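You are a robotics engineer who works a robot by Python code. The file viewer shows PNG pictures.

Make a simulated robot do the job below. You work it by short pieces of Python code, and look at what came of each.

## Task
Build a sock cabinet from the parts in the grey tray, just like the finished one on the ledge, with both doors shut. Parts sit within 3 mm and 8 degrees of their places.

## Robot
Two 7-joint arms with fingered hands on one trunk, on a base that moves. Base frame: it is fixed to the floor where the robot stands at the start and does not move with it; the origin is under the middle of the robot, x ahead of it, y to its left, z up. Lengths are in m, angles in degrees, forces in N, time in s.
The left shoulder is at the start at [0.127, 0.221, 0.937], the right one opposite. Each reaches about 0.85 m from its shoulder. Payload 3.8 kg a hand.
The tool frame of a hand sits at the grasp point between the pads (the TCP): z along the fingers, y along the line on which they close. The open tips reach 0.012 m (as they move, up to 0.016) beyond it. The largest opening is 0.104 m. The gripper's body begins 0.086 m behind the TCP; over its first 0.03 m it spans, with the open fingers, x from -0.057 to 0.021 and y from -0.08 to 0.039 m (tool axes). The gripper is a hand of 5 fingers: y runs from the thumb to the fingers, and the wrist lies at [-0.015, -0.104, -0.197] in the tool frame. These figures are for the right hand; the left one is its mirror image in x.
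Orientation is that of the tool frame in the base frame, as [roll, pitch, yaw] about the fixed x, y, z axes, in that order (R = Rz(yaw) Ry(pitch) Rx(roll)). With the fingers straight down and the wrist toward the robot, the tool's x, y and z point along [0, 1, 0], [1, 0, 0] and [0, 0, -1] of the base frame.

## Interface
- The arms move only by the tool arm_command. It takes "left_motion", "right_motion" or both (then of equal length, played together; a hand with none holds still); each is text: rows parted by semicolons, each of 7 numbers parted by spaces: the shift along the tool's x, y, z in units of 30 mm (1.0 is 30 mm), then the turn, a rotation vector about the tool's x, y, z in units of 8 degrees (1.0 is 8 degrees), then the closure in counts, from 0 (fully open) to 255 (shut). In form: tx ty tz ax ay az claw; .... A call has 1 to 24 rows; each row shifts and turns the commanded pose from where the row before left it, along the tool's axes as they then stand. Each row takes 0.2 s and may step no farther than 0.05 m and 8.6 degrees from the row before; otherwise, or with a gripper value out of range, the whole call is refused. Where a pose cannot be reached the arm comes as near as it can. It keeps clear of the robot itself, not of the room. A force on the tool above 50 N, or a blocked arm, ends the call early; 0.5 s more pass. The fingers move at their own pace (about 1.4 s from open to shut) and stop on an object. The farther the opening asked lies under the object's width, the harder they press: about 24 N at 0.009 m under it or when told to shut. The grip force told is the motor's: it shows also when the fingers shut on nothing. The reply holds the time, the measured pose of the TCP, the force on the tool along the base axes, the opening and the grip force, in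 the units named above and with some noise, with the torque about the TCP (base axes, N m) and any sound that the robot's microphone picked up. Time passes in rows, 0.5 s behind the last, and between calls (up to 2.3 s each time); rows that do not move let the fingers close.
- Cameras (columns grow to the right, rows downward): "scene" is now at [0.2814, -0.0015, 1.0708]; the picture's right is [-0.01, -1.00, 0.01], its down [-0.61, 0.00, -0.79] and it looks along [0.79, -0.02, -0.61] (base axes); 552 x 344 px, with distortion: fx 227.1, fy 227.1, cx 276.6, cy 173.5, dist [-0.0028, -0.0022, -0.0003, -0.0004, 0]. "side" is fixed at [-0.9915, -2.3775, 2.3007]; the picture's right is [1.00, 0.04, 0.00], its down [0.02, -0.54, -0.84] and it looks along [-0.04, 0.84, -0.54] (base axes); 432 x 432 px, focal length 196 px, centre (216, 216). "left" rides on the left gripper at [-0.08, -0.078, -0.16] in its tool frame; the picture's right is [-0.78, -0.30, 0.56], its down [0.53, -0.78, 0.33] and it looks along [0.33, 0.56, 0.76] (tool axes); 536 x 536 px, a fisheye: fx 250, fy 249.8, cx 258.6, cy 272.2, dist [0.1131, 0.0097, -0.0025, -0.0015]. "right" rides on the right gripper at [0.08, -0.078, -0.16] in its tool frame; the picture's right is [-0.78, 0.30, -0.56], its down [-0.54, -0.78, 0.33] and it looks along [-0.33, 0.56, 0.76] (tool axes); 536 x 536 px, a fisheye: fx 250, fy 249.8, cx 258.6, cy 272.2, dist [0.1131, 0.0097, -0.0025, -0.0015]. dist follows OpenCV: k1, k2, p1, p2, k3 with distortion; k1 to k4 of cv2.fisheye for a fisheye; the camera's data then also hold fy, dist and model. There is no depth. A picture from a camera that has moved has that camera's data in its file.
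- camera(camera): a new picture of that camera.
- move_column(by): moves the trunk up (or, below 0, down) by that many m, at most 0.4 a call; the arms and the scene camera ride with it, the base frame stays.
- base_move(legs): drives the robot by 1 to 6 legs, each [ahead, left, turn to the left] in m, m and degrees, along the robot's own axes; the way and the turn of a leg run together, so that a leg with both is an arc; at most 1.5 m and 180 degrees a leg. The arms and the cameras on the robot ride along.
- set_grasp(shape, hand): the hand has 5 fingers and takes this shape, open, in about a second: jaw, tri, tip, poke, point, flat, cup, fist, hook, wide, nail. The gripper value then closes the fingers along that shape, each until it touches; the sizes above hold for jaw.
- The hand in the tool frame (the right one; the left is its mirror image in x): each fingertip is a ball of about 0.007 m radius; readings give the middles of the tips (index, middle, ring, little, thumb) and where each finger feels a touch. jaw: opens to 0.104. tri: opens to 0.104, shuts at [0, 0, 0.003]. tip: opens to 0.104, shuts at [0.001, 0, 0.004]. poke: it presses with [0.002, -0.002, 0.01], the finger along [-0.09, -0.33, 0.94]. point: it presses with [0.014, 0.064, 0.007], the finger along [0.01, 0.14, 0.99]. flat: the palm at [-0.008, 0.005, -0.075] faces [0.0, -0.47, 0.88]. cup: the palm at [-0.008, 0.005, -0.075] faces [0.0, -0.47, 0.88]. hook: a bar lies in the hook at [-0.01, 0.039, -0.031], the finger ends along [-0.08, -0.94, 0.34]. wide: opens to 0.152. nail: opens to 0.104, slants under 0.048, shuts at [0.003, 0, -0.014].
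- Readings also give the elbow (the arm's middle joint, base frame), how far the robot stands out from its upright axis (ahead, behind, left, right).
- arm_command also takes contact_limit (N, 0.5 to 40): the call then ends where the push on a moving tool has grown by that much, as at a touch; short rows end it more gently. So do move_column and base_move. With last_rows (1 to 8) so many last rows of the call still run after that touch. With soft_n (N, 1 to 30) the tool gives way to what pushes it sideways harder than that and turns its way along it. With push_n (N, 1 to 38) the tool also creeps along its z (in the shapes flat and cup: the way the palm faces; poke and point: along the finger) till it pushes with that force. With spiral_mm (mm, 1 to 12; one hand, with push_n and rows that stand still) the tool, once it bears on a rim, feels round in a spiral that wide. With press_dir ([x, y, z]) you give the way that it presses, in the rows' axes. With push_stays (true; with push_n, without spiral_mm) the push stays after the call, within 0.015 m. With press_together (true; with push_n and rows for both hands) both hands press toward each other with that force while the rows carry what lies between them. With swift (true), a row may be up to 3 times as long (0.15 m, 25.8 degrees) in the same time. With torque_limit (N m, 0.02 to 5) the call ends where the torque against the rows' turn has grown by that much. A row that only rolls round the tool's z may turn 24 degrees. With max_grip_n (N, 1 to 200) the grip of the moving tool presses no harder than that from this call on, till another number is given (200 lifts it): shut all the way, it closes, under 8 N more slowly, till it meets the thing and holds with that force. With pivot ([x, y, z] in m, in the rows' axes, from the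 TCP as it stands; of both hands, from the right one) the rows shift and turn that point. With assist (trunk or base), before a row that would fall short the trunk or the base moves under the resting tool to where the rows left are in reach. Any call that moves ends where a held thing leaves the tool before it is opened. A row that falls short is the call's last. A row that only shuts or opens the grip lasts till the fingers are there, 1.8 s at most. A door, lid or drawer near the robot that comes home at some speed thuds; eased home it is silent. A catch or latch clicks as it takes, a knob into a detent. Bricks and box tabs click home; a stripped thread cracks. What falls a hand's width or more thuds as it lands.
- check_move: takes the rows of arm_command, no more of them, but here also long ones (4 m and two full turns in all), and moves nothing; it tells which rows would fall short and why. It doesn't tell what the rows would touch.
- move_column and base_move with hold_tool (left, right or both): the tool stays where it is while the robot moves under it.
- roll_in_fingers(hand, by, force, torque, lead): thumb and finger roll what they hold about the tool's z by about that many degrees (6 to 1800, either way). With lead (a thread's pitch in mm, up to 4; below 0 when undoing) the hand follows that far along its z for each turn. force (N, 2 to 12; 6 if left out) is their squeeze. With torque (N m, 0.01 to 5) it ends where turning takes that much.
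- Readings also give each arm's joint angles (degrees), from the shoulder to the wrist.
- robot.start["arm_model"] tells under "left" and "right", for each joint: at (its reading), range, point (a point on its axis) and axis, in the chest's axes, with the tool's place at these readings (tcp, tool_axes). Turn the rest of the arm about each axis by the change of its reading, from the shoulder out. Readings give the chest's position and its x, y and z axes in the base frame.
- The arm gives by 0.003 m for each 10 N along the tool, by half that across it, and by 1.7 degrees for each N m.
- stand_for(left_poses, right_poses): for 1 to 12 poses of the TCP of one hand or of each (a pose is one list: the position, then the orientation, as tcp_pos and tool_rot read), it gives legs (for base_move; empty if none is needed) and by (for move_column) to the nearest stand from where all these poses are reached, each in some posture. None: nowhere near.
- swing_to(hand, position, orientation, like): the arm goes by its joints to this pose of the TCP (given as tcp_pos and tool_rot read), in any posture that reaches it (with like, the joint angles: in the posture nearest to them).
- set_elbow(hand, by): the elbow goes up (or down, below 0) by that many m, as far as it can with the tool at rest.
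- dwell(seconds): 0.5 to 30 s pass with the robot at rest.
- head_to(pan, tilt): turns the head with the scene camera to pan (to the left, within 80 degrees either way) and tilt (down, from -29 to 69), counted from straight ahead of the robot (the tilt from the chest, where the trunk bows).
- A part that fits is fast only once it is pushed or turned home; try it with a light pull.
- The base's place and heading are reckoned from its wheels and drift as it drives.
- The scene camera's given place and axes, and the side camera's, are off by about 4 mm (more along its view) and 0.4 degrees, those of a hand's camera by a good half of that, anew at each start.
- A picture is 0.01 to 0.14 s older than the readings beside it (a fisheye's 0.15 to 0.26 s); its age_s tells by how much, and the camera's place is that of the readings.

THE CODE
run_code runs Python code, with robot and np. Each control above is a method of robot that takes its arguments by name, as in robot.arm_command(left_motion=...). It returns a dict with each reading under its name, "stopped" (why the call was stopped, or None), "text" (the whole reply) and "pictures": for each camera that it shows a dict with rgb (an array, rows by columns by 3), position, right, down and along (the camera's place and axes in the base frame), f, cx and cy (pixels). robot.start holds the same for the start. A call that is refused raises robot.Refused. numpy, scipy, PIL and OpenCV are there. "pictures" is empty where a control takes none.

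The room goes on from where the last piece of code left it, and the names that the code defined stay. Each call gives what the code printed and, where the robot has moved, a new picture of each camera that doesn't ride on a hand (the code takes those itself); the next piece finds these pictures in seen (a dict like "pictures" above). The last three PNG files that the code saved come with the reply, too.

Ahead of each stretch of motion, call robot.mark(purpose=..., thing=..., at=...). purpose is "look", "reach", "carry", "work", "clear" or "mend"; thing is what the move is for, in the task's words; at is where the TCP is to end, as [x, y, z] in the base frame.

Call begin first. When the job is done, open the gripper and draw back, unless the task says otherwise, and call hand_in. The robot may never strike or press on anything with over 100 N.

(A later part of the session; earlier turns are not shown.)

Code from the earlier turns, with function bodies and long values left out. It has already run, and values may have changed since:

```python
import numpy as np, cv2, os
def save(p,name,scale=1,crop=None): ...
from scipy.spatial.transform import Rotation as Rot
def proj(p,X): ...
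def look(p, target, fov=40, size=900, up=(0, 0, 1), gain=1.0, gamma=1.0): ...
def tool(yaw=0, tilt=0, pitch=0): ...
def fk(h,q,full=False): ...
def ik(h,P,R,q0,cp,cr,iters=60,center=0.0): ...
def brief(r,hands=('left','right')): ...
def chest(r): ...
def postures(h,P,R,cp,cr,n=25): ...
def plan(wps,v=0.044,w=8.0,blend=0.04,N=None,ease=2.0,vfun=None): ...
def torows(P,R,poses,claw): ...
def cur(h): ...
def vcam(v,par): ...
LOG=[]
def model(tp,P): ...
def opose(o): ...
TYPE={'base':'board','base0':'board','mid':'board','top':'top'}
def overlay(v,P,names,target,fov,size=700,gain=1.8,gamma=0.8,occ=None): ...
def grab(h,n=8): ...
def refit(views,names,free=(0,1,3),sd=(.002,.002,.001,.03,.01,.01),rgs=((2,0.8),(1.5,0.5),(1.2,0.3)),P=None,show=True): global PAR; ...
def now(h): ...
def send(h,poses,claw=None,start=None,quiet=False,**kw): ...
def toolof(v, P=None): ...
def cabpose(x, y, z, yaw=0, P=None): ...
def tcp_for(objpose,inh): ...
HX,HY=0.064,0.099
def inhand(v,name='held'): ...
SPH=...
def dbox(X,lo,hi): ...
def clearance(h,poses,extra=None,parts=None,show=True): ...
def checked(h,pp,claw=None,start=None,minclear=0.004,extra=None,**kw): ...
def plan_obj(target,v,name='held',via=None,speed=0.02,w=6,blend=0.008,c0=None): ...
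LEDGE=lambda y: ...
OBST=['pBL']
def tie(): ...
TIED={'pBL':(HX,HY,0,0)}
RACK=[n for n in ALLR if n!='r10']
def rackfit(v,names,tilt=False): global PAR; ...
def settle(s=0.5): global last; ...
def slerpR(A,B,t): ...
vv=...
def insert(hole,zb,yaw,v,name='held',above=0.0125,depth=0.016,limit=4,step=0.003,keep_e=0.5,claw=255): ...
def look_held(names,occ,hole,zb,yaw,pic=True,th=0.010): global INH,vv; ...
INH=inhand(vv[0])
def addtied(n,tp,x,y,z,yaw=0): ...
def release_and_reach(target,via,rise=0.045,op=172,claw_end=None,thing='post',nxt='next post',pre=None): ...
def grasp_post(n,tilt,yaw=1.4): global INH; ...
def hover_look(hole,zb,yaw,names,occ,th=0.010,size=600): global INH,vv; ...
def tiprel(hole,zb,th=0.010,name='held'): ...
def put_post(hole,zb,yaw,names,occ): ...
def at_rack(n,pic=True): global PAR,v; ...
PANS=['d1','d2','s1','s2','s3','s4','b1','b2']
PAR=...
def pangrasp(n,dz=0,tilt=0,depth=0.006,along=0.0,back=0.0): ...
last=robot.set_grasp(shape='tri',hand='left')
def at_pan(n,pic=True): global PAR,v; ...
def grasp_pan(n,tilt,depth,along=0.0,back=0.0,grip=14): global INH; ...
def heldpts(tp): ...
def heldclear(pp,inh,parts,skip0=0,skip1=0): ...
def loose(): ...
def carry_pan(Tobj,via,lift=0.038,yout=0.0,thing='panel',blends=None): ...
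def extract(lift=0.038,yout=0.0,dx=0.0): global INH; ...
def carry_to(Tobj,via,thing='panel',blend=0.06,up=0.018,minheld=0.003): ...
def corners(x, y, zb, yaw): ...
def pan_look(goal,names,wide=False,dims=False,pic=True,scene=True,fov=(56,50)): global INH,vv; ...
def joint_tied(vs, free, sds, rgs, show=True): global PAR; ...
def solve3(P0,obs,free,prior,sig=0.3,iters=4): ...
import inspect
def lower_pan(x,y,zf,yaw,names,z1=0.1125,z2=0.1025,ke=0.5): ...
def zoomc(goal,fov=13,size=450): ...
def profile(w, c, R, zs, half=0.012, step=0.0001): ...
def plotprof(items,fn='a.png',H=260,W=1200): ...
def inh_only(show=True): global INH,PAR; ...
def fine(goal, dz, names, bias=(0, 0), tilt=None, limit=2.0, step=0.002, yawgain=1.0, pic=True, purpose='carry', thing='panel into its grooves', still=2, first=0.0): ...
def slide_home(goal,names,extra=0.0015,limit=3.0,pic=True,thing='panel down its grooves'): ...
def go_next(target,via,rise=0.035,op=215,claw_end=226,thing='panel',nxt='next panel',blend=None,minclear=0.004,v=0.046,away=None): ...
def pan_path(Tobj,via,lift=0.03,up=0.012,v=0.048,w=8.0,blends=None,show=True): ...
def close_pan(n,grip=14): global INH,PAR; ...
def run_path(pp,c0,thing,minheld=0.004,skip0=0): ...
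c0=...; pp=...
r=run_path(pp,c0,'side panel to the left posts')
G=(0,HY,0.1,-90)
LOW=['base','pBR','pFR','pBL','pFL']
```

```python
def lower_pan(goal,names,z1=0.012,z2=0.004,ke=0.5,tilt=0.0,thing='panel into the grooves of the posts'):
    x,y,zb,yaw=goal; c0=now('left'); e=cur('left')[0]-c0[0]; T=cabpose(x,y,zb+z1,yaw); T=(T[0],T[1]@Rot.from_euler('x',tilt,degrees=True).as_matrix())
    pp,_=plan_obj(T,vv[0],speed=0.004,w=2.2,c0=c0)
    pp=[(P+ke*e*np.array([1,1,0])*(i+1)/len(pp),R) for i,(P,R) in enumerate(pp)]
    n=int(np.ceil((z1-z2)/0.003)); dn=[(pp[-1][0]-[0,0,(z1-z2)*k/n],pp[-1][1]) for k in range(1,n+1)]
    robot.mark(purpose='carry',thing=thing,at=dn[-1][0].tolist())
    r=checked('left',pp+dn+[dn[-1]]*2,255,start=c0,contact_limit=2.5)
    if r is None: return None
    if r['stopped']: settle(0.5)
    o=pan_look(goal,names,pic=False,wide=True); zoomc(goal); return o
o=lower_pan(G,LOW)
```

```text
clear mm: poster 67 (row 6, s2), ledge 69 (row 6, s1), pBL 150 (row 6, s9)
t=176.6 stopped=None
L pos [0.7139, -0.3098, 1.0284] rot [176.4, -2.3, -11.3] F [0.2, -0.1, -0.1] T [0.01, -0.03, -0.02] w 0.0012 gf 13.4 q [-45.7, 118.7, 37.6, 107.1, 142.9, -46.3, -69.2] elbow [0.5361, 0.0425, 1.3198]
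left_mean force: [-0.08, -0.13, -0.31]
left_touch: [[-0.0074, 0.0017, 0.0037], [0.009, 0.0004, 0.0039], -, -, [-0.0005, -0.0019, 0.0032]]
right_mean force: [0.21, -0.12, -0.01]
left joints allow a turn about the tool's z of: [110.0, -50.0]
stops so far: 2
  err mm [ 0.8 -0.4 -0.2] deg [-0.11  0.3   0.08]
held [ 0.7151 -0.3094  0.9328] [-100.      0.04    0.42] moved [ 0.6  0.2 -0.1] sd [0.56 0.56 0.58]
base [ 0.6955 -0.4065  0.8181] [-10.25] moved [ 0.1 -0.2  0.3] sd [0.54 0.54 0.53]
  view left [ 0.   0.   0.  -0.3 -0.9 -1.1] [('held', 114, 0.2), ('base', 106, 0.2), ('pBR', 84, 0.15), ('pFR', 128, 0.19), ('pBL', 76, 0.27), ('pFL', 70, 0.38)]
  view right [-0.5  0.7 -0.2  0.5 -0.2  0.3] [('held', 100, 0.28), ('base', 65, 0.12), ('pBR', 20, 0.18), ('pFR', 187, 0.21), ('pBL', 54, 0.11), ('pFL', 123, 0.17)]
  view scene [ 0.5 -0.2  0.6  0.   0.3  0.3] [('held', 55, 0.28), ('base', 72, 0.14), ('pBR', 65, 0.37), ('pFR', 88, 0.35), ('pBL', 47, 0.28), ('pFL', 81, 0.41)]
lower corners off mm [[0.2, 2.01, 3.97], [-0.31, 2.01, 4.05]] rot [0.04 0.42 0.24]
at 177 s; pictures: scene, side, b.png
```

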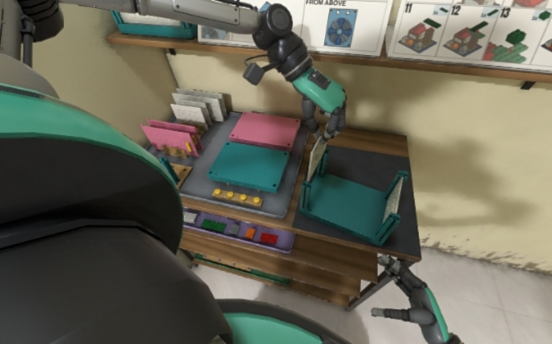

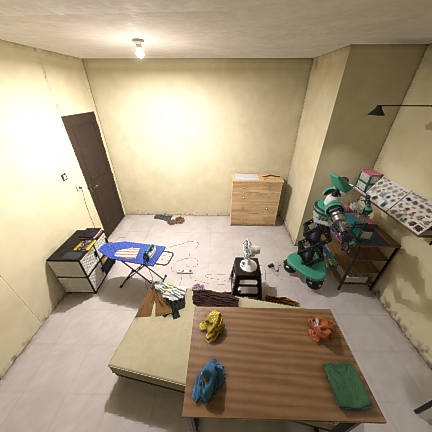

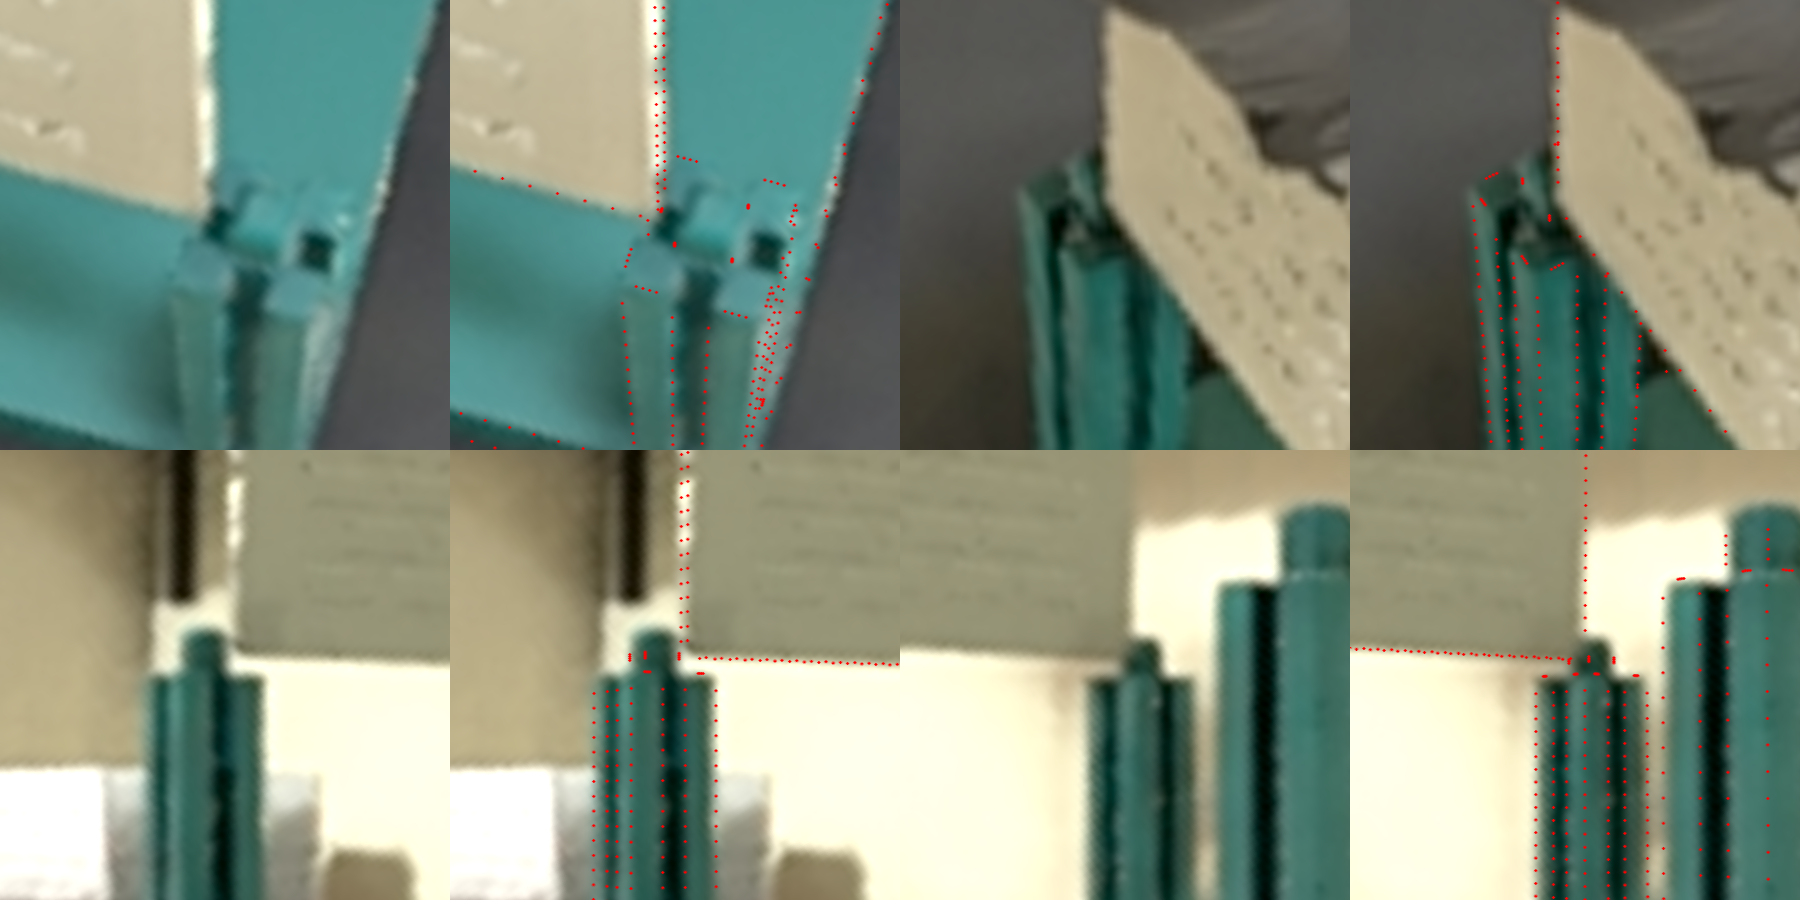

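```python
o=fine(G,0.003,LOW,yawgain=0.5,bias=(0,0.0003))
```

```text
t 177.8 stopped None F [0.2, 0.7, -1.1] T [-0.02, 0.0, 0.03] err [ 0.2 -1.4 -0.9]
lower corners off mm [[1.08, 0.41, 0.82], [0.5, 0.41, 0.77]] rot [-0.03  0.4   0.28]
at 178 s; pictures: scene, side, b.png
```

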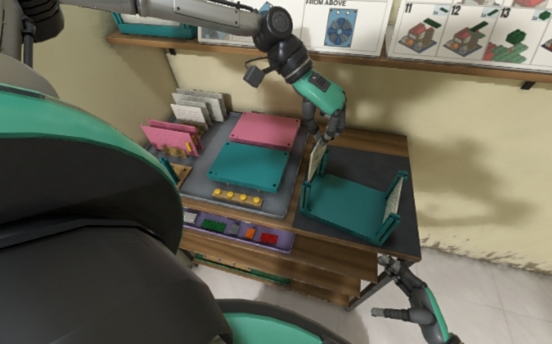

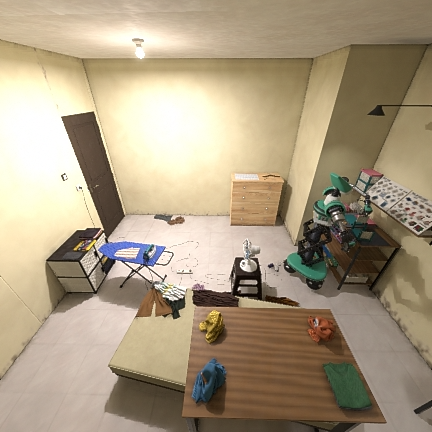

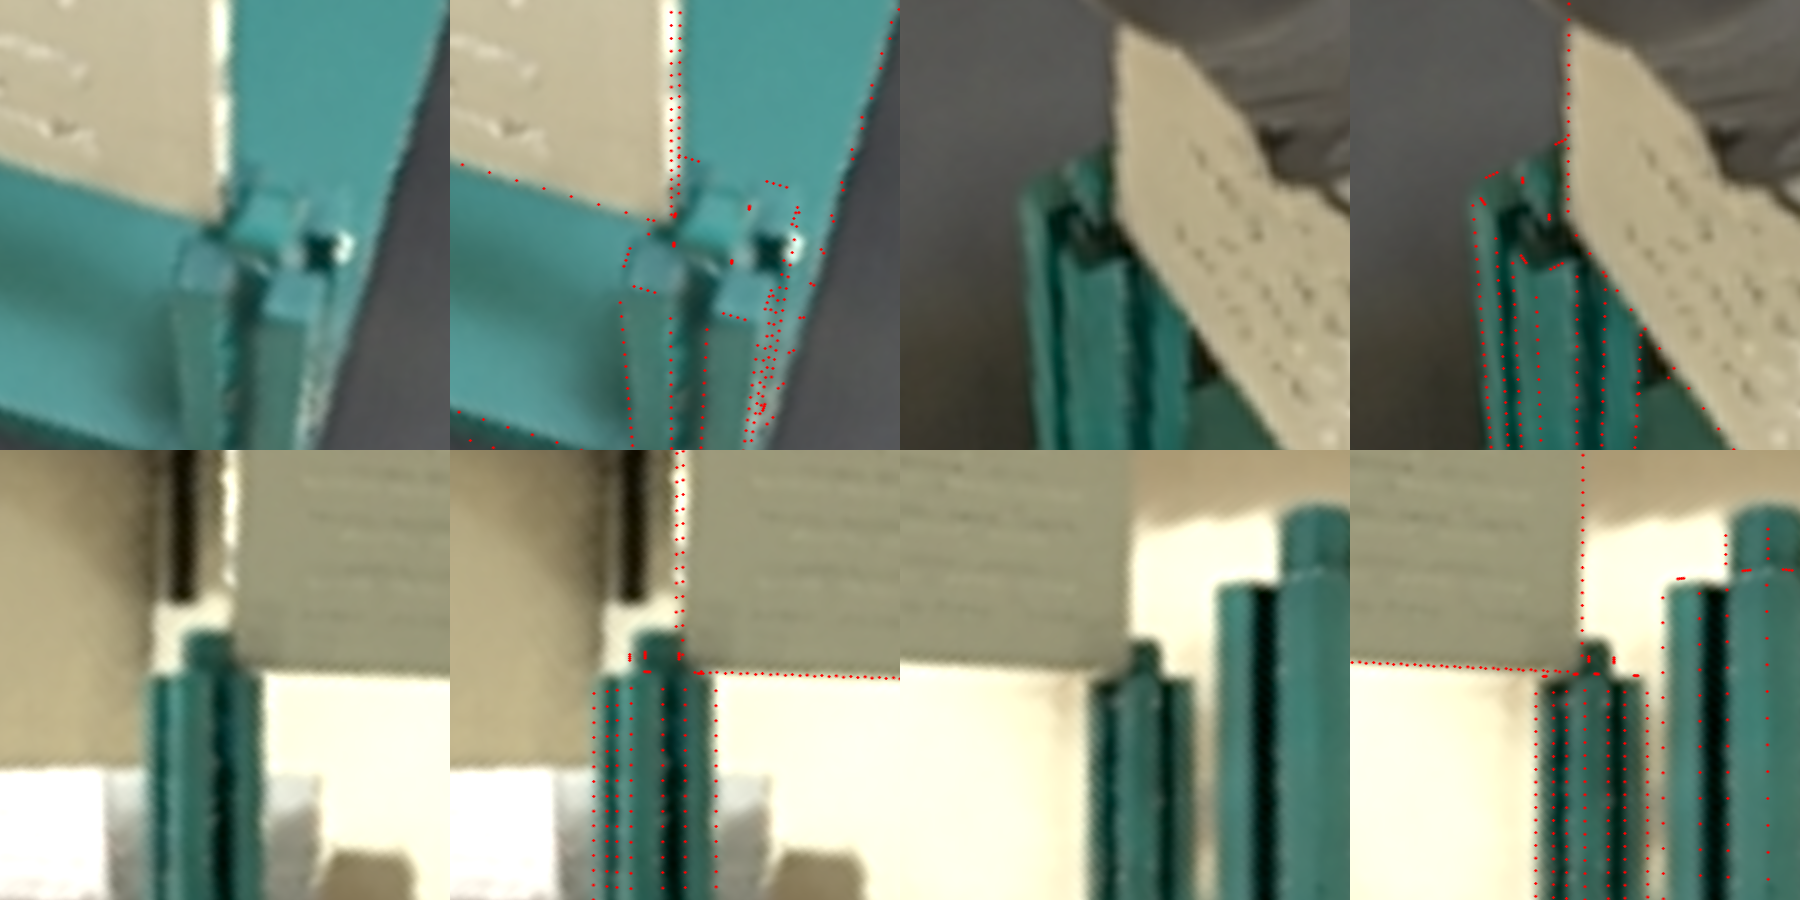

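```python
o=fine(G,0.004,LOW,yawgain=0.7,bias=(0,0.0003))
```

```text
t 179.3 stopped None F [1.2, -0.2, -0.3] T [0.02, -0.04, 0.02] err [ 0.3  0.2 -2.2]
lower corners off mm [[-4.03, -0.66, -3.5], [1.04, -0.78, -5.41]] rot [-0.9   0.93 -2.47]
at 179 s; pictures: scene, side, b.png
```

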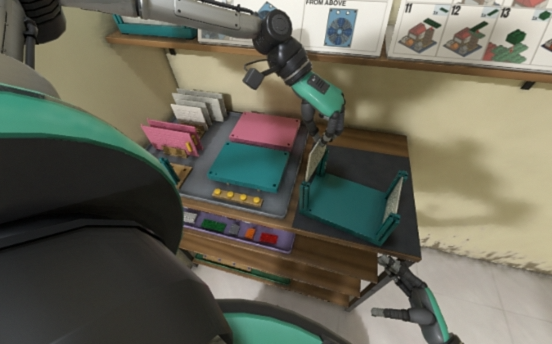

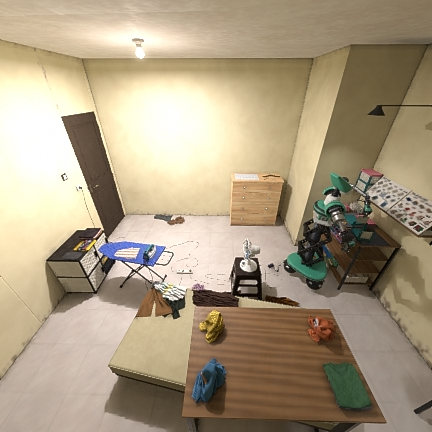

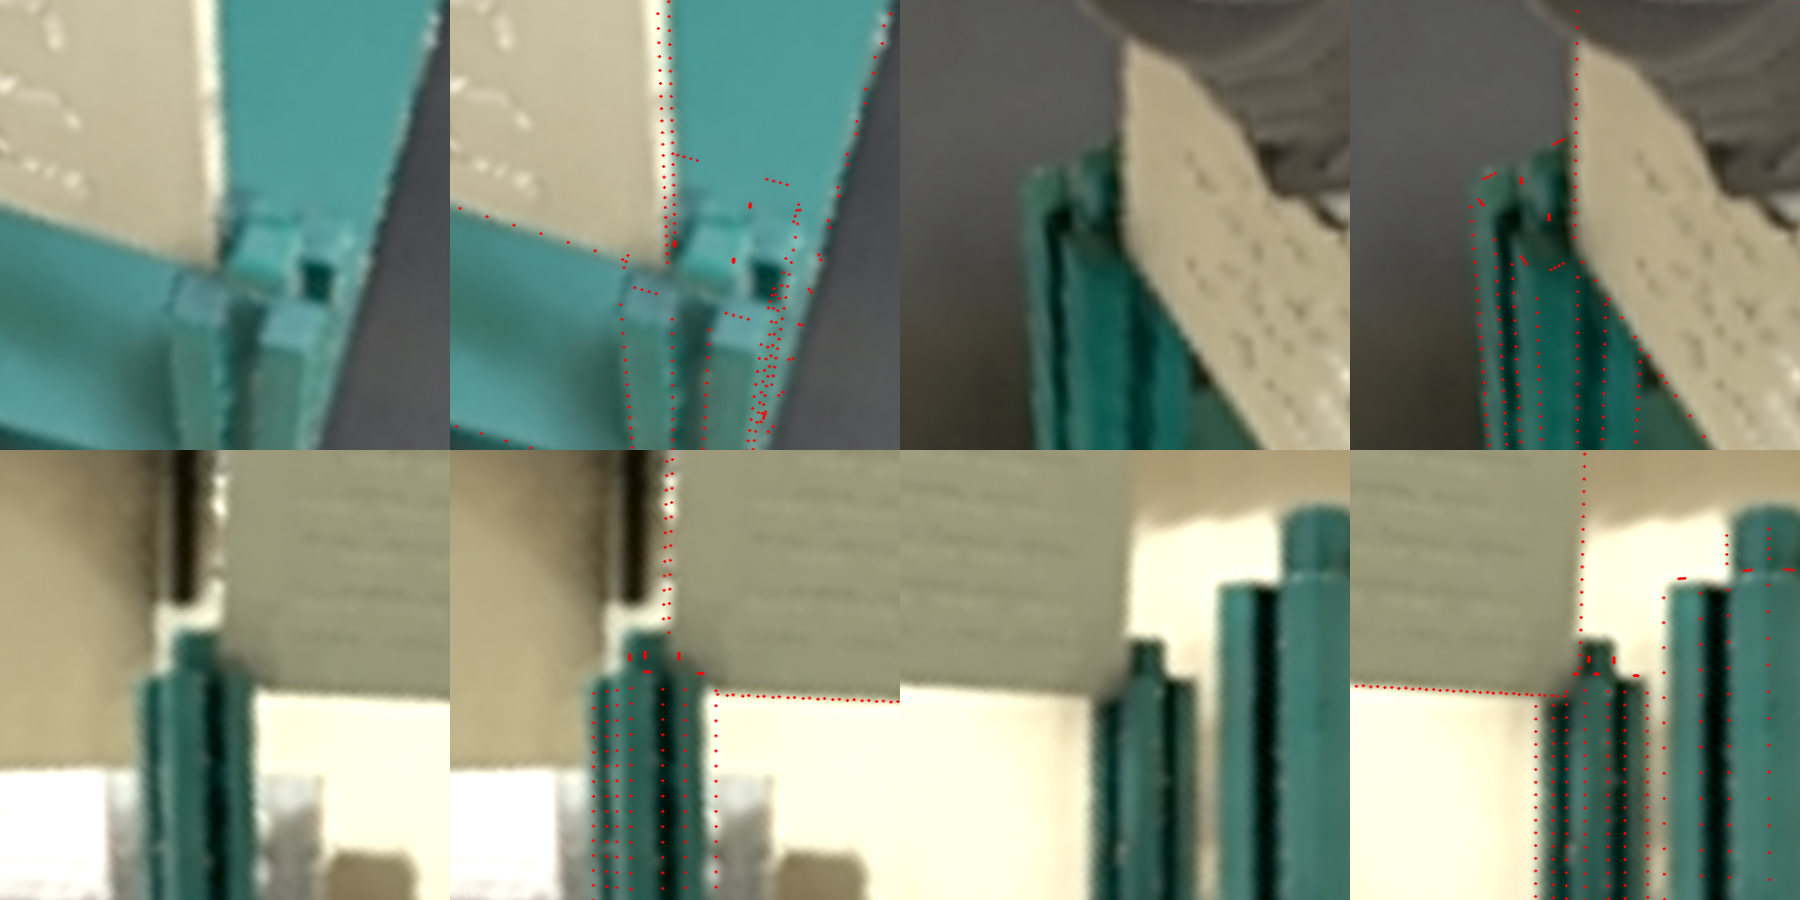

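```python
o=slide_home(G,LOW,extra=0.0)
```

```text
clear mm: poster 52 (row 12, s0), pBL 52 (row 21, s9), ledge 55 (row 13, s0)
t=184.4 stopped=None
L pos [0.7128, -0.3086, 0.9252] rot [175.7, -3.3, -9.3] F [-1.1, 0.6, -0.1] T [0.0, 0.03, -0.03] w 0.001 gf 13.4 q [-62.0, 119.7, 39.0, 104.9, 142.8, -33.6, -77.7] elbow [0.5593, 0.028, 1.2815]
left_mean force: [-0.41, -0.25, -0.51]
left_touch: [[-0.0085, 0.0009, 0.0033], [0.0087, 0.0018, 0.0026], -, -, [0.0, -0.0033, 0.0038]]
right_mean force: [-0.06, -0.12, -0.04]
left joints allow a turn about the tool's z of: [70.0, -50.0]
stops so far: 2
  err mm [ 2.  -0.6 -1.1] deg [ 0.13  0.11 -0.08]
lower corners off mm [[0.03, 1.5, 2.41], [0.98, 1.49, 1.44]] rot [-0.47  0.06 -0.46]
at 184 s; pictures: scene, side, a.png
```

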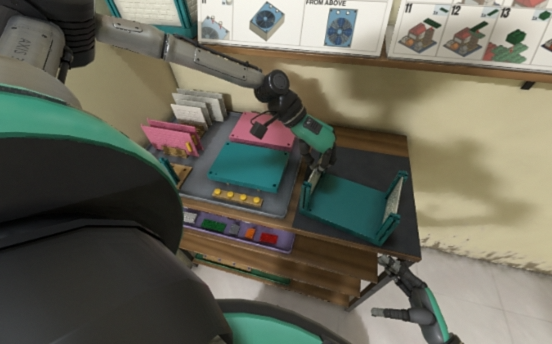

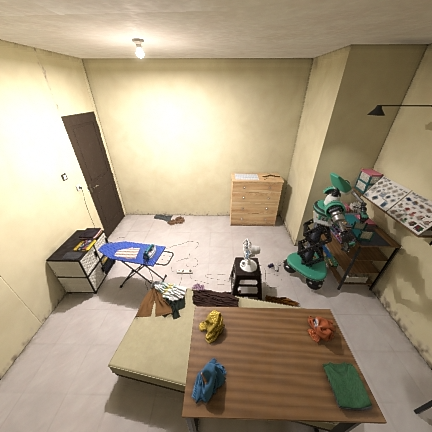

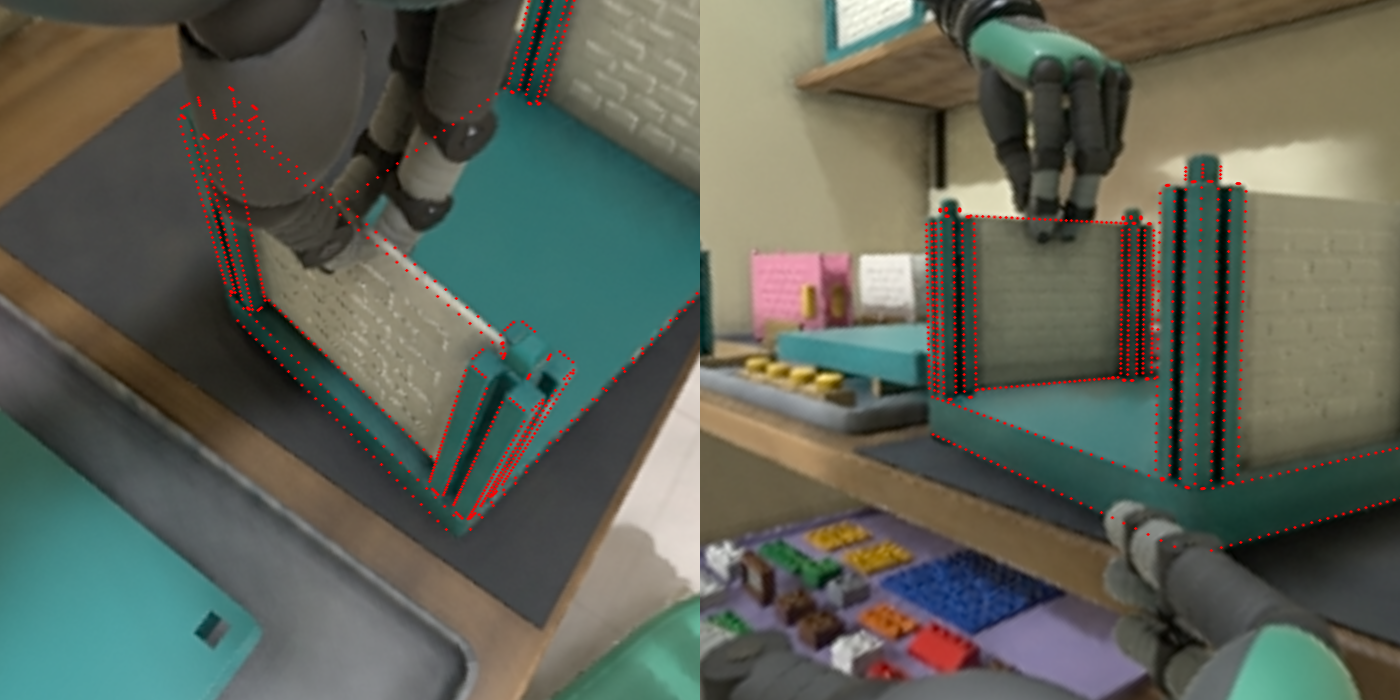

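```python
addtied('s2','side',0,HY,0.0005,-90)
print(SPH)
print([ (j['range']) for j in robot.start['arm_model']['left']['joints']] if 'joints' in robot.start['arm_model']['left'] else robot.start['arm_model']['left'])
for tilt in (44,48,52,56):
    T=pangrasp('b2',0.04,tilt,0.013); T0=pangrasp('b2',0,tilt,0.013); print(tilt,T0[0]); clearance('left',[T,T0],parts=[k for k in PANS if k!='b2']+RACK+loose())
```

```text
[[ 0.015 -0.104 -0.197  0.052]
 [ 0.015 -0.071 -0.153  0.04 ]
 [ 0.015 -0.052 -0.128  0.039]
 [ 0.    -0.02  -0.102  0.026]
 [ 0.035 -0.02  -0.102  0.026]
 [-0.003  0.008 -0.082  0.021]
 [ 0.038  0.008 -0.082  0.021]
 [-0.008  0.036 -0.062  0.015]
 [ 0.015  0.038 -0.062  0.014]
 [ 0.044  0.03  -0.066  0.014]
 [-0.002 -0.03  -0.07   0.02 ]
 [-0.085 -0.086 -0.171  0.024]
 [-0.05  -0.083 -0.168  0.012]]
{'at': [27.7, 135.8, 56.26, 109.21, 128.28, -88.1, 52.45], 'range': [[-66.0, 170.0], [-23.0, 147.0], [-147.0, 147.0], [2.0, 144.0], [-164.0, 164.0], [-115.0, 115.0], [-172.0, 172.0]], 'point': [[0.0396, 0.1521, 0.0001], [0.0396, 0.2211, 0.0001], [0.0104, 0.2822, 0.0557], [-0.0512, 0.4071, 0.2083], [-0.0248, 0.3376, 0.2881], [0.0464, 0.1608, 0.404], [0.0948, 0.1608, 0.3778]], 'axis': [[0.0, -1.0, 0.0], [0.8852, 0.0, 0.4651], [0.3335, -0.6971, -0.6347], [0.9162, 0.3982, 0.044], [-0.3195, 0.7924, -0.5197], [-0.3777, -0.6095, -0.697], [-0.8792, -0.0001, 0.4765]], 'slides': [False, False, False, False, False, False, False], 'tcp': [0.2233, 0.1459, 0.2679], 'tool_axes': [[-0.0001, 1.0, 0.0], [0.9097, 0.0001, 0.4154], [0.4154, 0.0, -0.9097]]}
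44 [0.983  0.1769 0.9028]
clear mm: ledge -19 (row 0, s0), back -7 (row 0, s8), model -7 (row 0, s0)
48 [0.983  0.1767 0.9026]
clear mm: ledge -10 (row 0, s0), back -7 (row 0, s8), model 2 (row 0, s0)
52 [0.9831 0.1765 0.9025]
clear mm: back -7 (row 0, s8), ledge 0 (row 0, s0), b1 11 (row 1, s10)
56 [0.9831 0.1764 0.9023]
clear mm: back -7 (row 0, s8), b1 6 (row 1, s10), ledge 11 (row 0, s0)
at 184 s; pictures: none, as the robot has not moved
```

```python
w=vv[1]; q=vcam(w,PAR); V=look(q,np.array([0.95,-0.05,1.0]),60,1000,gain=1.5,gamma=0.8)
def dl(V,a,b,col):
    X=np.linspace(a,b,40)
    for u in proj(V,X): cv2.circle(V['rgb'],tuple(np.round(u).astype(int)),1,col,-1)
for x,col in ((1.03,(255,0,0)),(1.06,(0,255,0)),(1.09,(0,0,255))):
    dl(V,[x+0.036*0.8,-0.8,1.127],[x-0.036*0.3,0.3,1.127],col)
dl(V,[0.8335+0.036*0.8,-0.8,1.127],[0.8335-0.036*0.3,0.3,1.127],(255,255,0))
save(V,'a.png'); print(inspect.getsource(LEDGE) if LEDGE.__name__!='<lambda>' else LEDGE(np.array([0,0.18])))
```

```text
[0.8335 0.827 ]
at 184 s; pictures: a.png
```

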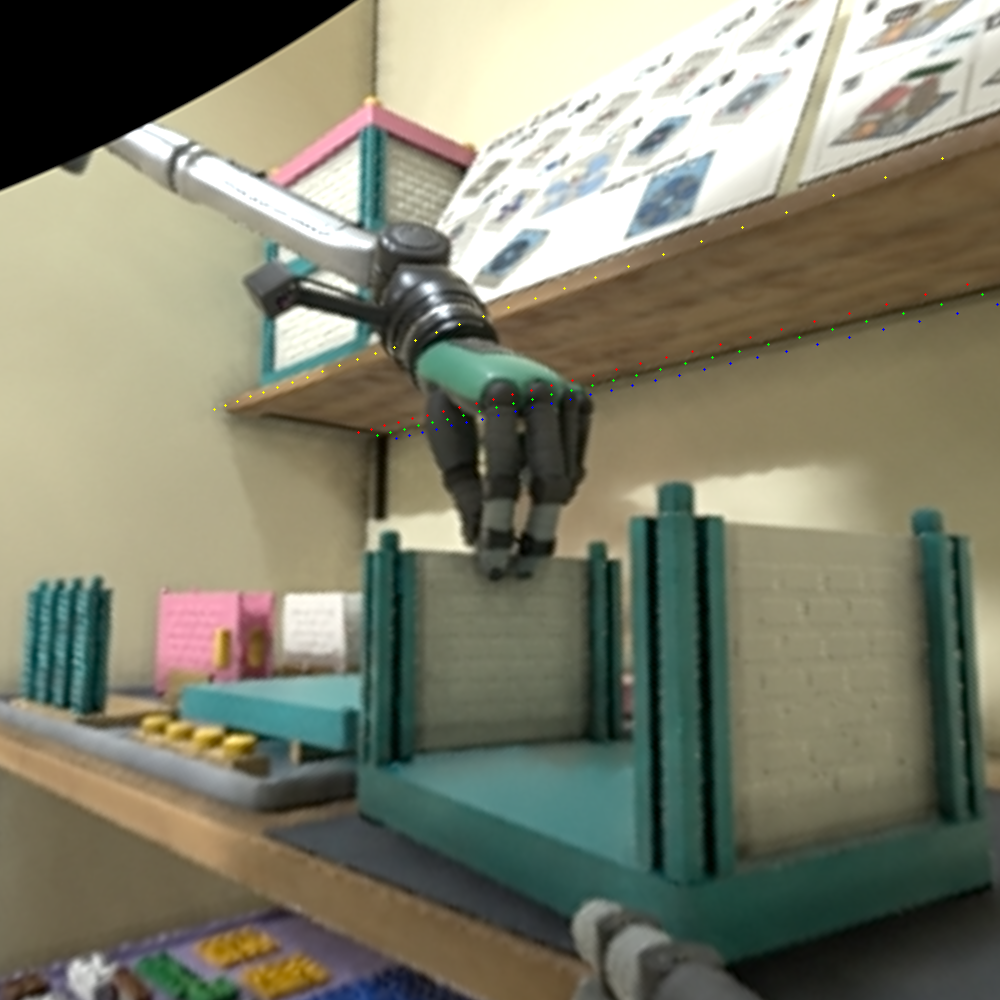

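```python
def envdist(X):
    Xs=X.copy(); Xs[:,0]-=LEDGE(X[:,1])
    d={'ledge':dbox(Xs,[0,-0.87,1.128],[0.3,0.31,1.148]),'model':dbox(Xs,[0.015,0.04,1.14],[0.3,0.28,1.43]),
       'poster':np.where(X[:,2]>1.148,(0.012+(X[:,2]-1.148)*0.6-Xs[:,0])*0.857,9),'wall':np.where(X[:,0]>0.2,0.30-X[:,1],9),'back':0.221-Xs[:,0],
       'table':dbox(X,[0.60,-0.595,0.77],[1.05,0.31,0.803])}
    return d
def simarm(h,pp,q0=None,show=True,parts=None):
    # follow the path by least joint motion; report joint margins and the links' room
    cp,cr=chest(last); q=np.array(q0 if q0 is not None else last[h+'_joint angles'],float); out=[]; worst={}
    boxes=[(n,*opose(PAR[n]),model(TYPE[n],PAR)[0]) for n in (OBST if parts is None else parts)]
    for i,(P,R) in enumerate(pp):
        q,e,m,pts=ik(h,P,R,q,cp,cr,iters=30); out.append((q.copy(),e,m,pts))
        el,wr=pts[3],pts[5]; X=np.vstack([np.linspace(el,wr,8),np.linspace(pts[1],el,5)]); rad=np.r_[0.06,0.05,0.04,0.035,0.032,0.032,0.035,0.04,[0.06]*5]; d=envdist(X)
        for n,c,Ro,B in boxes: d[n]=np.min([dbox((X-c)@Ro,b[:3]-b[3:],b[:3]+b[3:]) for b in B],0)
        for k,g in d.items():
            g=(g-rad).min()
            if k not in worst or g<worst[k][0]: worst[k]=(g,i)
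    if show:
        print('arm: max err %.4f, least margin %.0f, end q'%(max(o[1] for o in out),min(o[2] for o in out)),out[-1][0].round(0),'elbow',out[-1][3][3].round(3))
        print('  links clear mm:',', '.join('%s %.0f (row %d)'%(k,v[0]*1000,v[1]) for k,v in sorted(worst.items(),key=lambda t:t[1][0])[:3]))
    return out
def try_next(target,via,rise=0.035,blend=None,v=0.046,away=None):
    c0=now('left'); up=c0[0]+(np.array([0,0,rise]) if away is None else np.array(away))
    wps=[c0,(up,c0[1])]+[(np.array(p,float),slerpR(c0[1],target[1],t) if np.isscalar(t) else t) for p,t in via]+[target]
    pp=plan(wps,blend=blend or [0.018]+[0.07]*(len(via)-1)+[0.03],v=v,vfun=lambda p:0.018+0.6*min(np.linalg.norm(p-target[0]),np.linalg.norm(p-c0[0])))
    q=pp if len(pp)<=24 else [pp[int(i)] for i in np.linspace(0,len(pp)-1,24).round()]
    print(len(pp),'rows'); clearance('left',pp,parts=OBST+RACK+PANS+loose()); print(robot.check_move(left_motion=';'.join(torows(*c0,q,215)))['text'].split('\nleft fingertips')[0][:700]); return simarm('left',pp),pp
tgt=pangrasp('b2',0.031,54,0.012)
via=[((0.75,-0.20,0.975),0.35),((0.83,-0.04,0.96),0.85),((0.95,0.13,0.937),1.0)]
o_,pp=try_next(tgt,via)
```

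```text
21 rows
clear mm: ledge 4 (row 16, s0), back 14 (row 20, s8), model 27 (row 20, s0)
left hand would fall short: row 19, 20, 21 (row 19: joint 1 at its end (1 is at the shoulder); short by 0.024 m and 1.0 degrees; another posture of the arm reaches the last pose; with assist the robot looks for a place from which the rows are in reach)
arm: max err 0.3514, least margin 0, end q [ -66.  110.   55.   76.  164.   68. -136.] elbow [0.535 0.062 1.264]
  links clear mm: poster -12 (row 20), ledge -8 (row 18), model 36 (row 20)
at 184 s; pictures: scene, side
```

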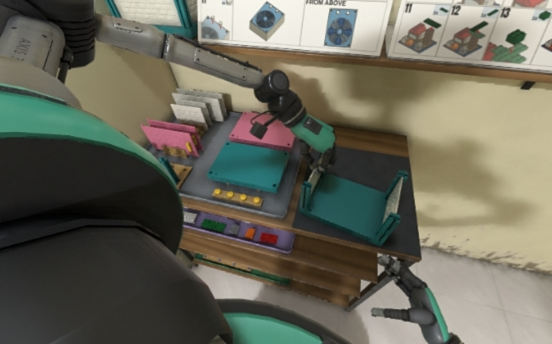

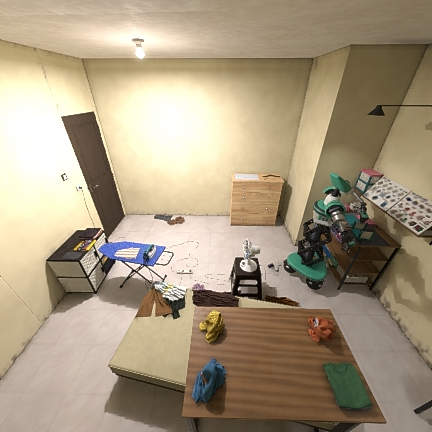

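```python
cp,cr=chest(last)
def showpost(h,T,n=40,cp_=None,cr_=None):
    cp,cr=(cp_,cr_) if cp_ is not None else chest(last); seen_=[]
    for m,q,pts in postures(h,*T,cp,cr,n):
        if all(np.abs(q-s).max()>12 for s in seen_): seen_.append(q); print('   margin %.0f'%m,q.round(0),'elbow',pts[3].round(3))
    return seen_
Tg=pangrasp('b2',0,54,0.012); print('grasp'); qs=showpost('left',Tg)
cg,Rg=opose(PAR['b2']); inh=(Tg[1].T@(cg-Tg[0]),Tg[1].T@Rg)
for z in (0.116,0.0):
    T=tcp_for(cabpose(HX,0,z,0),inh); print('place',z,T[0]); showpost('left',T); clearance('left',[T])
print('here'); c0=now('left'); showpost('left',(c0[0]+[0,0,0.035],c0[1]))
```

```text
grasp
   margin 31 [ 62.  19.  69.  33. -90. -25. -19.] elbow [ 0.592 -0.115  1.106]
   margin 31 [ 56.  22.  50.  33. -70. -31. -17.] elbow [ 0.582 -0.1    1.092]
   margin 31 [ 53.  25.  38.  33. -59. -34. -14.] elbow [ 0.577 -0.088  1.087]
   margin 31 [ 49.  32.  14.  33. -39. -40.  -6.] elbow [ 0.568 -0.062  1.086]
   margin 31 [ 48.  37.  -2.  33. -27. -42.  -1.] elbow [ 0.565 -0.046  1.091]
   margin 31 [ 67.  52. -83.  33.  22. -43.  25.] elbow [ 0.576 -0.011  1.148]
   margin 31 [ 51.  44. -26.  33. -11. -44.   8.] elbow [ 0.565 -0.027  1.106]
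   margin 31 [ 55.  48. -47.  33.   2. -45.  15.] elbow [ 0.567 -0.017  1.121]
   margin 26 [  80.   50. -120.   33. -138.   39. -145.] elbow [ 0.587 -0.019  1.173]
   margin 6 [ 86.  25. 141.  33. 138. -16.  35.] elbow [ 0.615 -0.103  1.179]
place 0.116 [ 0.758  -0.4206  1.0332]
   margin 14 [ 113.    1. -126.   82. -110.  101. -113.] elbow [ 0.589 -0.262  1.316]
   margin 8 [ 106.    5. -118.   82.   60. -107.   64.] elbow [ 0.603 -0.247  1.286]
   margin 7 [  38.  -16.  -32.   82.  -59. -108.   -1.] elbow [ 0.469 -0.297  1.024]
clear mm: ledge 56 (row 0, s9), pBR 120 (row 0, s7), s1 130 (row 0, s10)
place 0.0 [ 0.758  -0.4206  0.9172]
   margin 11 [  35.   -9.  -41.   73.  -49. -104.   17.] elbow [ 0.47  -0.264  1.005]
   margin 11 [  88.    2. -117.   73.   47. -104.   67.] elbow [ 0.6   -0.259  1.197]
   margin 9 [  35.   -9.  -40.   73.  130.  103. -163.] elbow [ 0.467 -0.266  1.004]
   margin 3 [  76.    7.  -99.   73.   26. -112.   57.] elbow [ 0.594 -0.237  1.142]
   margin 1 [  65.    7.  -85.   73.    8. -114.   47.] elbow [ 0.578 -0.229  1.1  ]
clear mm: pBR 15 (row 0, s5), s1 25 (row 0, s3), pFR 59 (row 0, s1)
here
   margin 36 [ 27.  52. -21. 108.  89. -77. -52.] elbow [0.501 0.029 1.075]
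   margin 36 [ 74.  71. -82. 108. 113. -52. -57.] elbow [0.531 0.064 1.2  ]
   margin 36 [ 87.  71. -97. 108. -63.  49. 121.] elbow [0.535 0.063 1.219]
   margin 36 [ 69.  71. -76. 108. -69.  54. 124.] elbow [0.529 0.064 1.191]
   margin 36 [ 48.  67. -51. 108. -77.  61. 127.] elbow [0.521 0.06  1.153]
   margin 36 [ 35.  61. -34. 108. -84.  68. 128.] elbow [0.511 0.05  1.115]
   margin 20 [-46. 126.  24. 108. -22.  32.  94.] elbow [0.554 0.017 1.333]
   margin 15 [-42. 132.  17. 108.  -7.  31.  83.] elbow [ 0.557 -0.005  1.357]
   margin 11 [-55. 118.  37. 108. 141. -37. -73.] elbow [0.549 0.04  1.296]
   margin 0 [128. -22. 147. 108.  92.  78.  27.] elbow [ 0.527 -0.319  1.373]
at 184 s; pictures: scene, side
```

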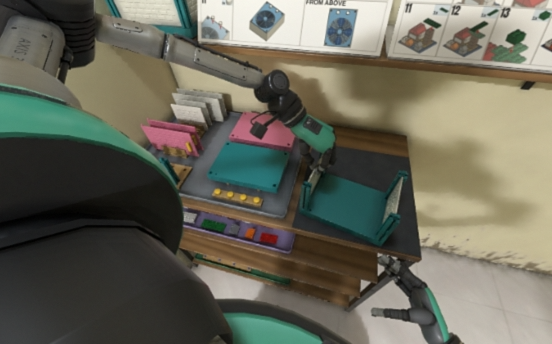

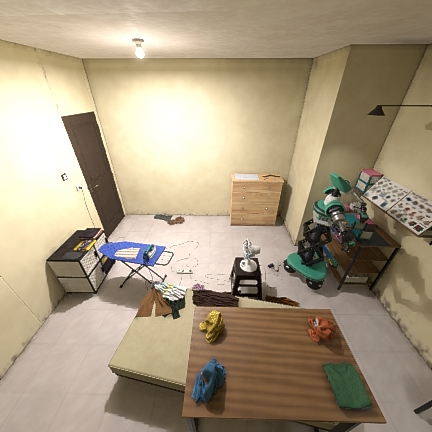

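```python
def simswing(h,q0,q1,n=24,parts=None,show=True):
    cp,cr=chest(last); pp=[]; worst={}
    for t in np.linspace(0,1,n):
        q=np.array(q0)+(np.array(q1)-np.array(q0))*t; p,r,pts,_=fk(h,q,True); pp.append((cp+cr@p,cr@r)); pts=pts@cr.T+cp
        X=np.vstack([np.linspace(pts[3],pts[5],8),np.linspace(pts[1],pts[3],5)]); rad=np.r_[0.06,0.05,0.04,0.035,0.032,0.032,0.035,0.04,[0.06]*5]
        for k,g in envdist(X).items():
            g=(g-rad).min(); worst[k]=min(worst.get(k,9),g)
    P=np.array([p for p,_ in pp]); d=P[-1]-P[0]; dev=np.linalg.norm(np.cross(P-P[0],d/np.linalg.norm(d)),axis=1).max()
    cl=clearance(h,pp,extra=np.array([[0,0,0,0.02],[0,0.02,-0.02,0.02]]),parts=(OBST+RACK+PANS+loose()) if parts is None else parts,show=show)
    if show: print('   dev %.3f, zmin %.3f zmax %.3f, links'%(dev,P[:,2].min(),P[:,2].max()),{k:round(v*1000) for k,v in sorted(worst.items(),key=lambda t:t[1])[:2]})
    return cl,dev,pp
c0=now('left'); cp,cr=chest(last)
q0=ik('left',c0[0]+[0,0,0.045],c0[1],last['left_joint angles'],cp,cr)[0]
for Pi in [(0.74,-0.08,0.99),(0.78,-0.05,0.98),(0.72,-0.15,1.0)]:
  for like in [(45,25,-20,70,-20,-70,0),(40,50,-40,80,20,-70,10)]:
    for Ri in (tool(1,54),tool(-30,40)):
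        q1,e,m,pts=ik('left',np.array(Pi),Ri,like,cp,cr); print(Pi,q1.round(0),round(e,4),round(m),pts[3].round(2)); simswing('left',q0,q1)
```

```text
(0.74, -0.08, 0.99) [   8.   36.  -12.  125.  -27. -109.    5.] 0.0 6 [ 0.43 -0.01  1.  ]
clear mm: s2 24 (row 0, s13), mid 44 (row 13, s13), pFL 46 (row 1, s13)
   dev 0.090, zmin 0.906 zmax 0.990, links {'ledge': 68, 'poster': 68}
(0.74, -0.08, 0.99) [-18.  42.  19. 139.  11. -80.  -8.] 0.0 5 [0.35 0.06 1.03]
clear mm: s2 24 (row 0, s13), pFL 43 (row 1, s13), pBL 51 (row 0, s13)
   dev 0.050, zmin 0.938 zmax 0.990, links {'ledge': 68, 'poster': 68}
(0.74, -0.08, 0.99) [  29.   64.  -41.  125.    3. -115.   34.] 0.0 0 [0.49 0.06 1.11]
clear mm: s2 24 (row 0, s13), pFL 42 (row 1, s13), pBL 51 (row 0, s13)
   dev 0.095, zmin 0.919 zmax 0.990, links {'ledge': 68, 'poster': 68}
(0.74, -0.08, 0.99) [ 12. 108. -34. 139.  23. -61.  51.] 0.0 5 [0.44 0.11 1.31]
clear mm: s2 21 (row 1, s13), pFL 35 (row 2, s13), pBL 51 (row 0, s13)
   dev 0.054, zmin 0.941 zmax 0.990, links {'ledge': 68, 'poster': 68}
(0.78, -0.05, 0.98) [   9.   38.   -8.  117.  -22. -102.    5.] 0.0 13 [0.44 0.   1.01]
clear mm: s2 24 (row 0, s13), pFL 47 (row 0, s13), pBL 51 (row 1, s13)
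   dev 0.072, zmin 0.915 zmax 0.980, links {'ledge': 67, 'poster': 68}
(0.78, -0.05, 0.98) [-16.  45.  20. 130.  16. -73. -10.] 0.0 14 [0.37 0.07 1.04]
clear mm: s2 24 (row 0, s13), pFL 47 (row 0, s13), pBL 51 (row 1, s13)
   dev 0.028, zmin 0.951 zmax 0.980, links {'ledge': 68, 'poster': 68}
(0.78, -0.05, 0.98) [  29.   66.  -40.  117.    5. -106.   33.] 0.0 9 [0.49 0.07 1.12]
clear mm: s2 24 (row 0, s13), pFL 46 (row 1, s13), pBL 51 (row 0, s13)
   dev 0.093, zmin 0.920 zmax 0.980, links {'ledge': 67, 'poster': 68}
(0.78, -0.05, 0.98) [ 11. 106. -34. 130.  24. -53.  47.] 0.0 14 [0.44 0.12 1.3 ]
clear mm: s2 22 (row 1, s13), pFL 42 (row 1, s13), pBL 51 (row 1, s13)
   dev 0.045, zmin 0.942 zmax 0.980, links {'ledge': 68, 'poster': 68}
(0.72, -0.15, 1.0) [  14.   24.  -21.  124.  -40. -115.   -1.] 0.0 0 [ 0.44 -0.07  0.97]
clear mm: mid 19 (row 13, s13), s2 24 (row 0, s13), pFL 42 (row 21, s11)
   dev 0.141, zmin 0.881 zmax 1.000, links {'ledge': 68, 'poster': 68}
(0.72, -0.15, 1.0) [ -6.  38.   1. 143.   1. -92.  -4.] 0.0 1 [0.39 0.02 1.  ]
clear mm: s2 24 (row 0, s13), pFL 41 (row 1, s13), pBL 51 (row 0, s13)
   dev 0.091, zmin 0.917 zmax 1.000, links {'ledge': 68, 'poster': 68}
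(0.72, -0.15, 1.0) [  16.   29.  -24.  124.  -35. -115.    3.] 0.0165 0 [ 0.46 -0.05  0.99]
clear mm: mid 22 (row 13, s13), s2 24 (row 0, s13), pFL 44 (row 21, s11)
   dev 0.145, zmin 0.884 zmax 1.003, links {'ledge': 68, 'poster': 68}
(0.72, -0.15, 1.0) [ 18.  83. -31. 143.  21. -84.  37.] 0.0 1 [0.46 0.11 1.2 ]
clear mm: s2 24 (row 1, s13), pFL 37 (row 2, s13), pBL 51 (row 0, s13)
   dev 0.080, zmin 0.938 zmax 1.000, links {'ledge': 68, 'poster': 68}
at 184 s; pictures: scene, side
```

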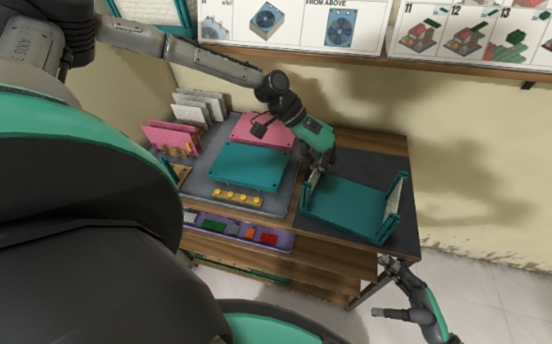

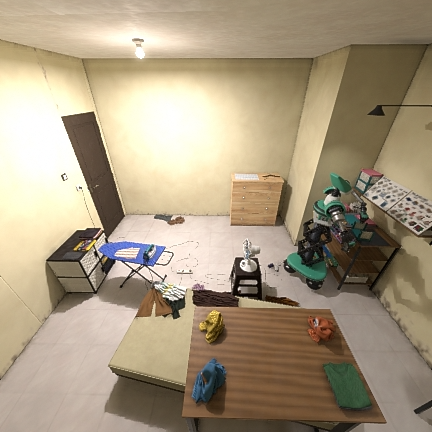

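```python
def rpy(R): return Rot.from_matrix(R).as_euler('xyz',degrees=True).round(2).tolist()
def swing(h,P,R,like):
    global last
    last=robot.swing_to(hand=h,position=np.round(P,4).tolist(),orientation=rpy(R),like=np.round(like,1).tolist()); LOG.append({k:v for k,v in last.items() if k!='pictures'}); brief(last,[h]); return last
Pi,Ri=np.array([0.82,0.0,0.985]),tool(-20,46)
q0=ik('left',c0[0]+[0,0.0,0.055],c0[1],last['left_joint angles'],cp,cr)[0]
q1,e,m,pts=ik('left',Pi,Ri,(10,45,-5,115,5,-80,5),cp,cr); print(q1.round(0),m,pts[3]); cl,dev,_=simswing('left',q0,q1)
if cl>0.02 and dev<0.07:
    up=(c0[0]+[0,0,0.055],c0[1]); robot.mark(purpose='clear',thing='left side panel',at=up[0].tolist())
    pp=[c0]+plan([c0,up],v=0.02)
    send('left',pp[:1],215,start=c0,quiet=True); r=send('left',pp[1:],215,start=c0,quiet=True); print(r['stopped'],r['left_joint angles'])
    robot.mark(purpose='reach',thing='back panel',at=tgt[0].tolist()); swing('left',Pi,Ri,q1)
```

```text
[-10.  55.  13. 119.  10. -74.   2.] 24.74515475377075 [0.4031 0.085  1.0724]
clear mm: s2 34 (row 0, s13), ledge 40 (row 23, s6), pFL 52 (row 0, s13)
   dev 0.027, zmin 0.959 zmax 0.985, links {'ledge': 69, 'poster': 74}
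None [-52.8, 117.4, 37.3, 108.1, 140.6, -38.6, -71.8]
t=190.4 stopped=None
L pos [0.8201, 0.0003, 0.9843] rot [179.9, -45.7, 70.0] F [0.6, -1.1, 0.1] T [0.01, 0.0, -0.01] w 0.0171 gf 0.1 q [-9.7, 54.1, 13.3, 118.9, 9.6, -74.1, 0.8] elbow [0.4029, 0.0832, 1.0677]
stops so far: 2
at 190 s; pictures: scene, side
```

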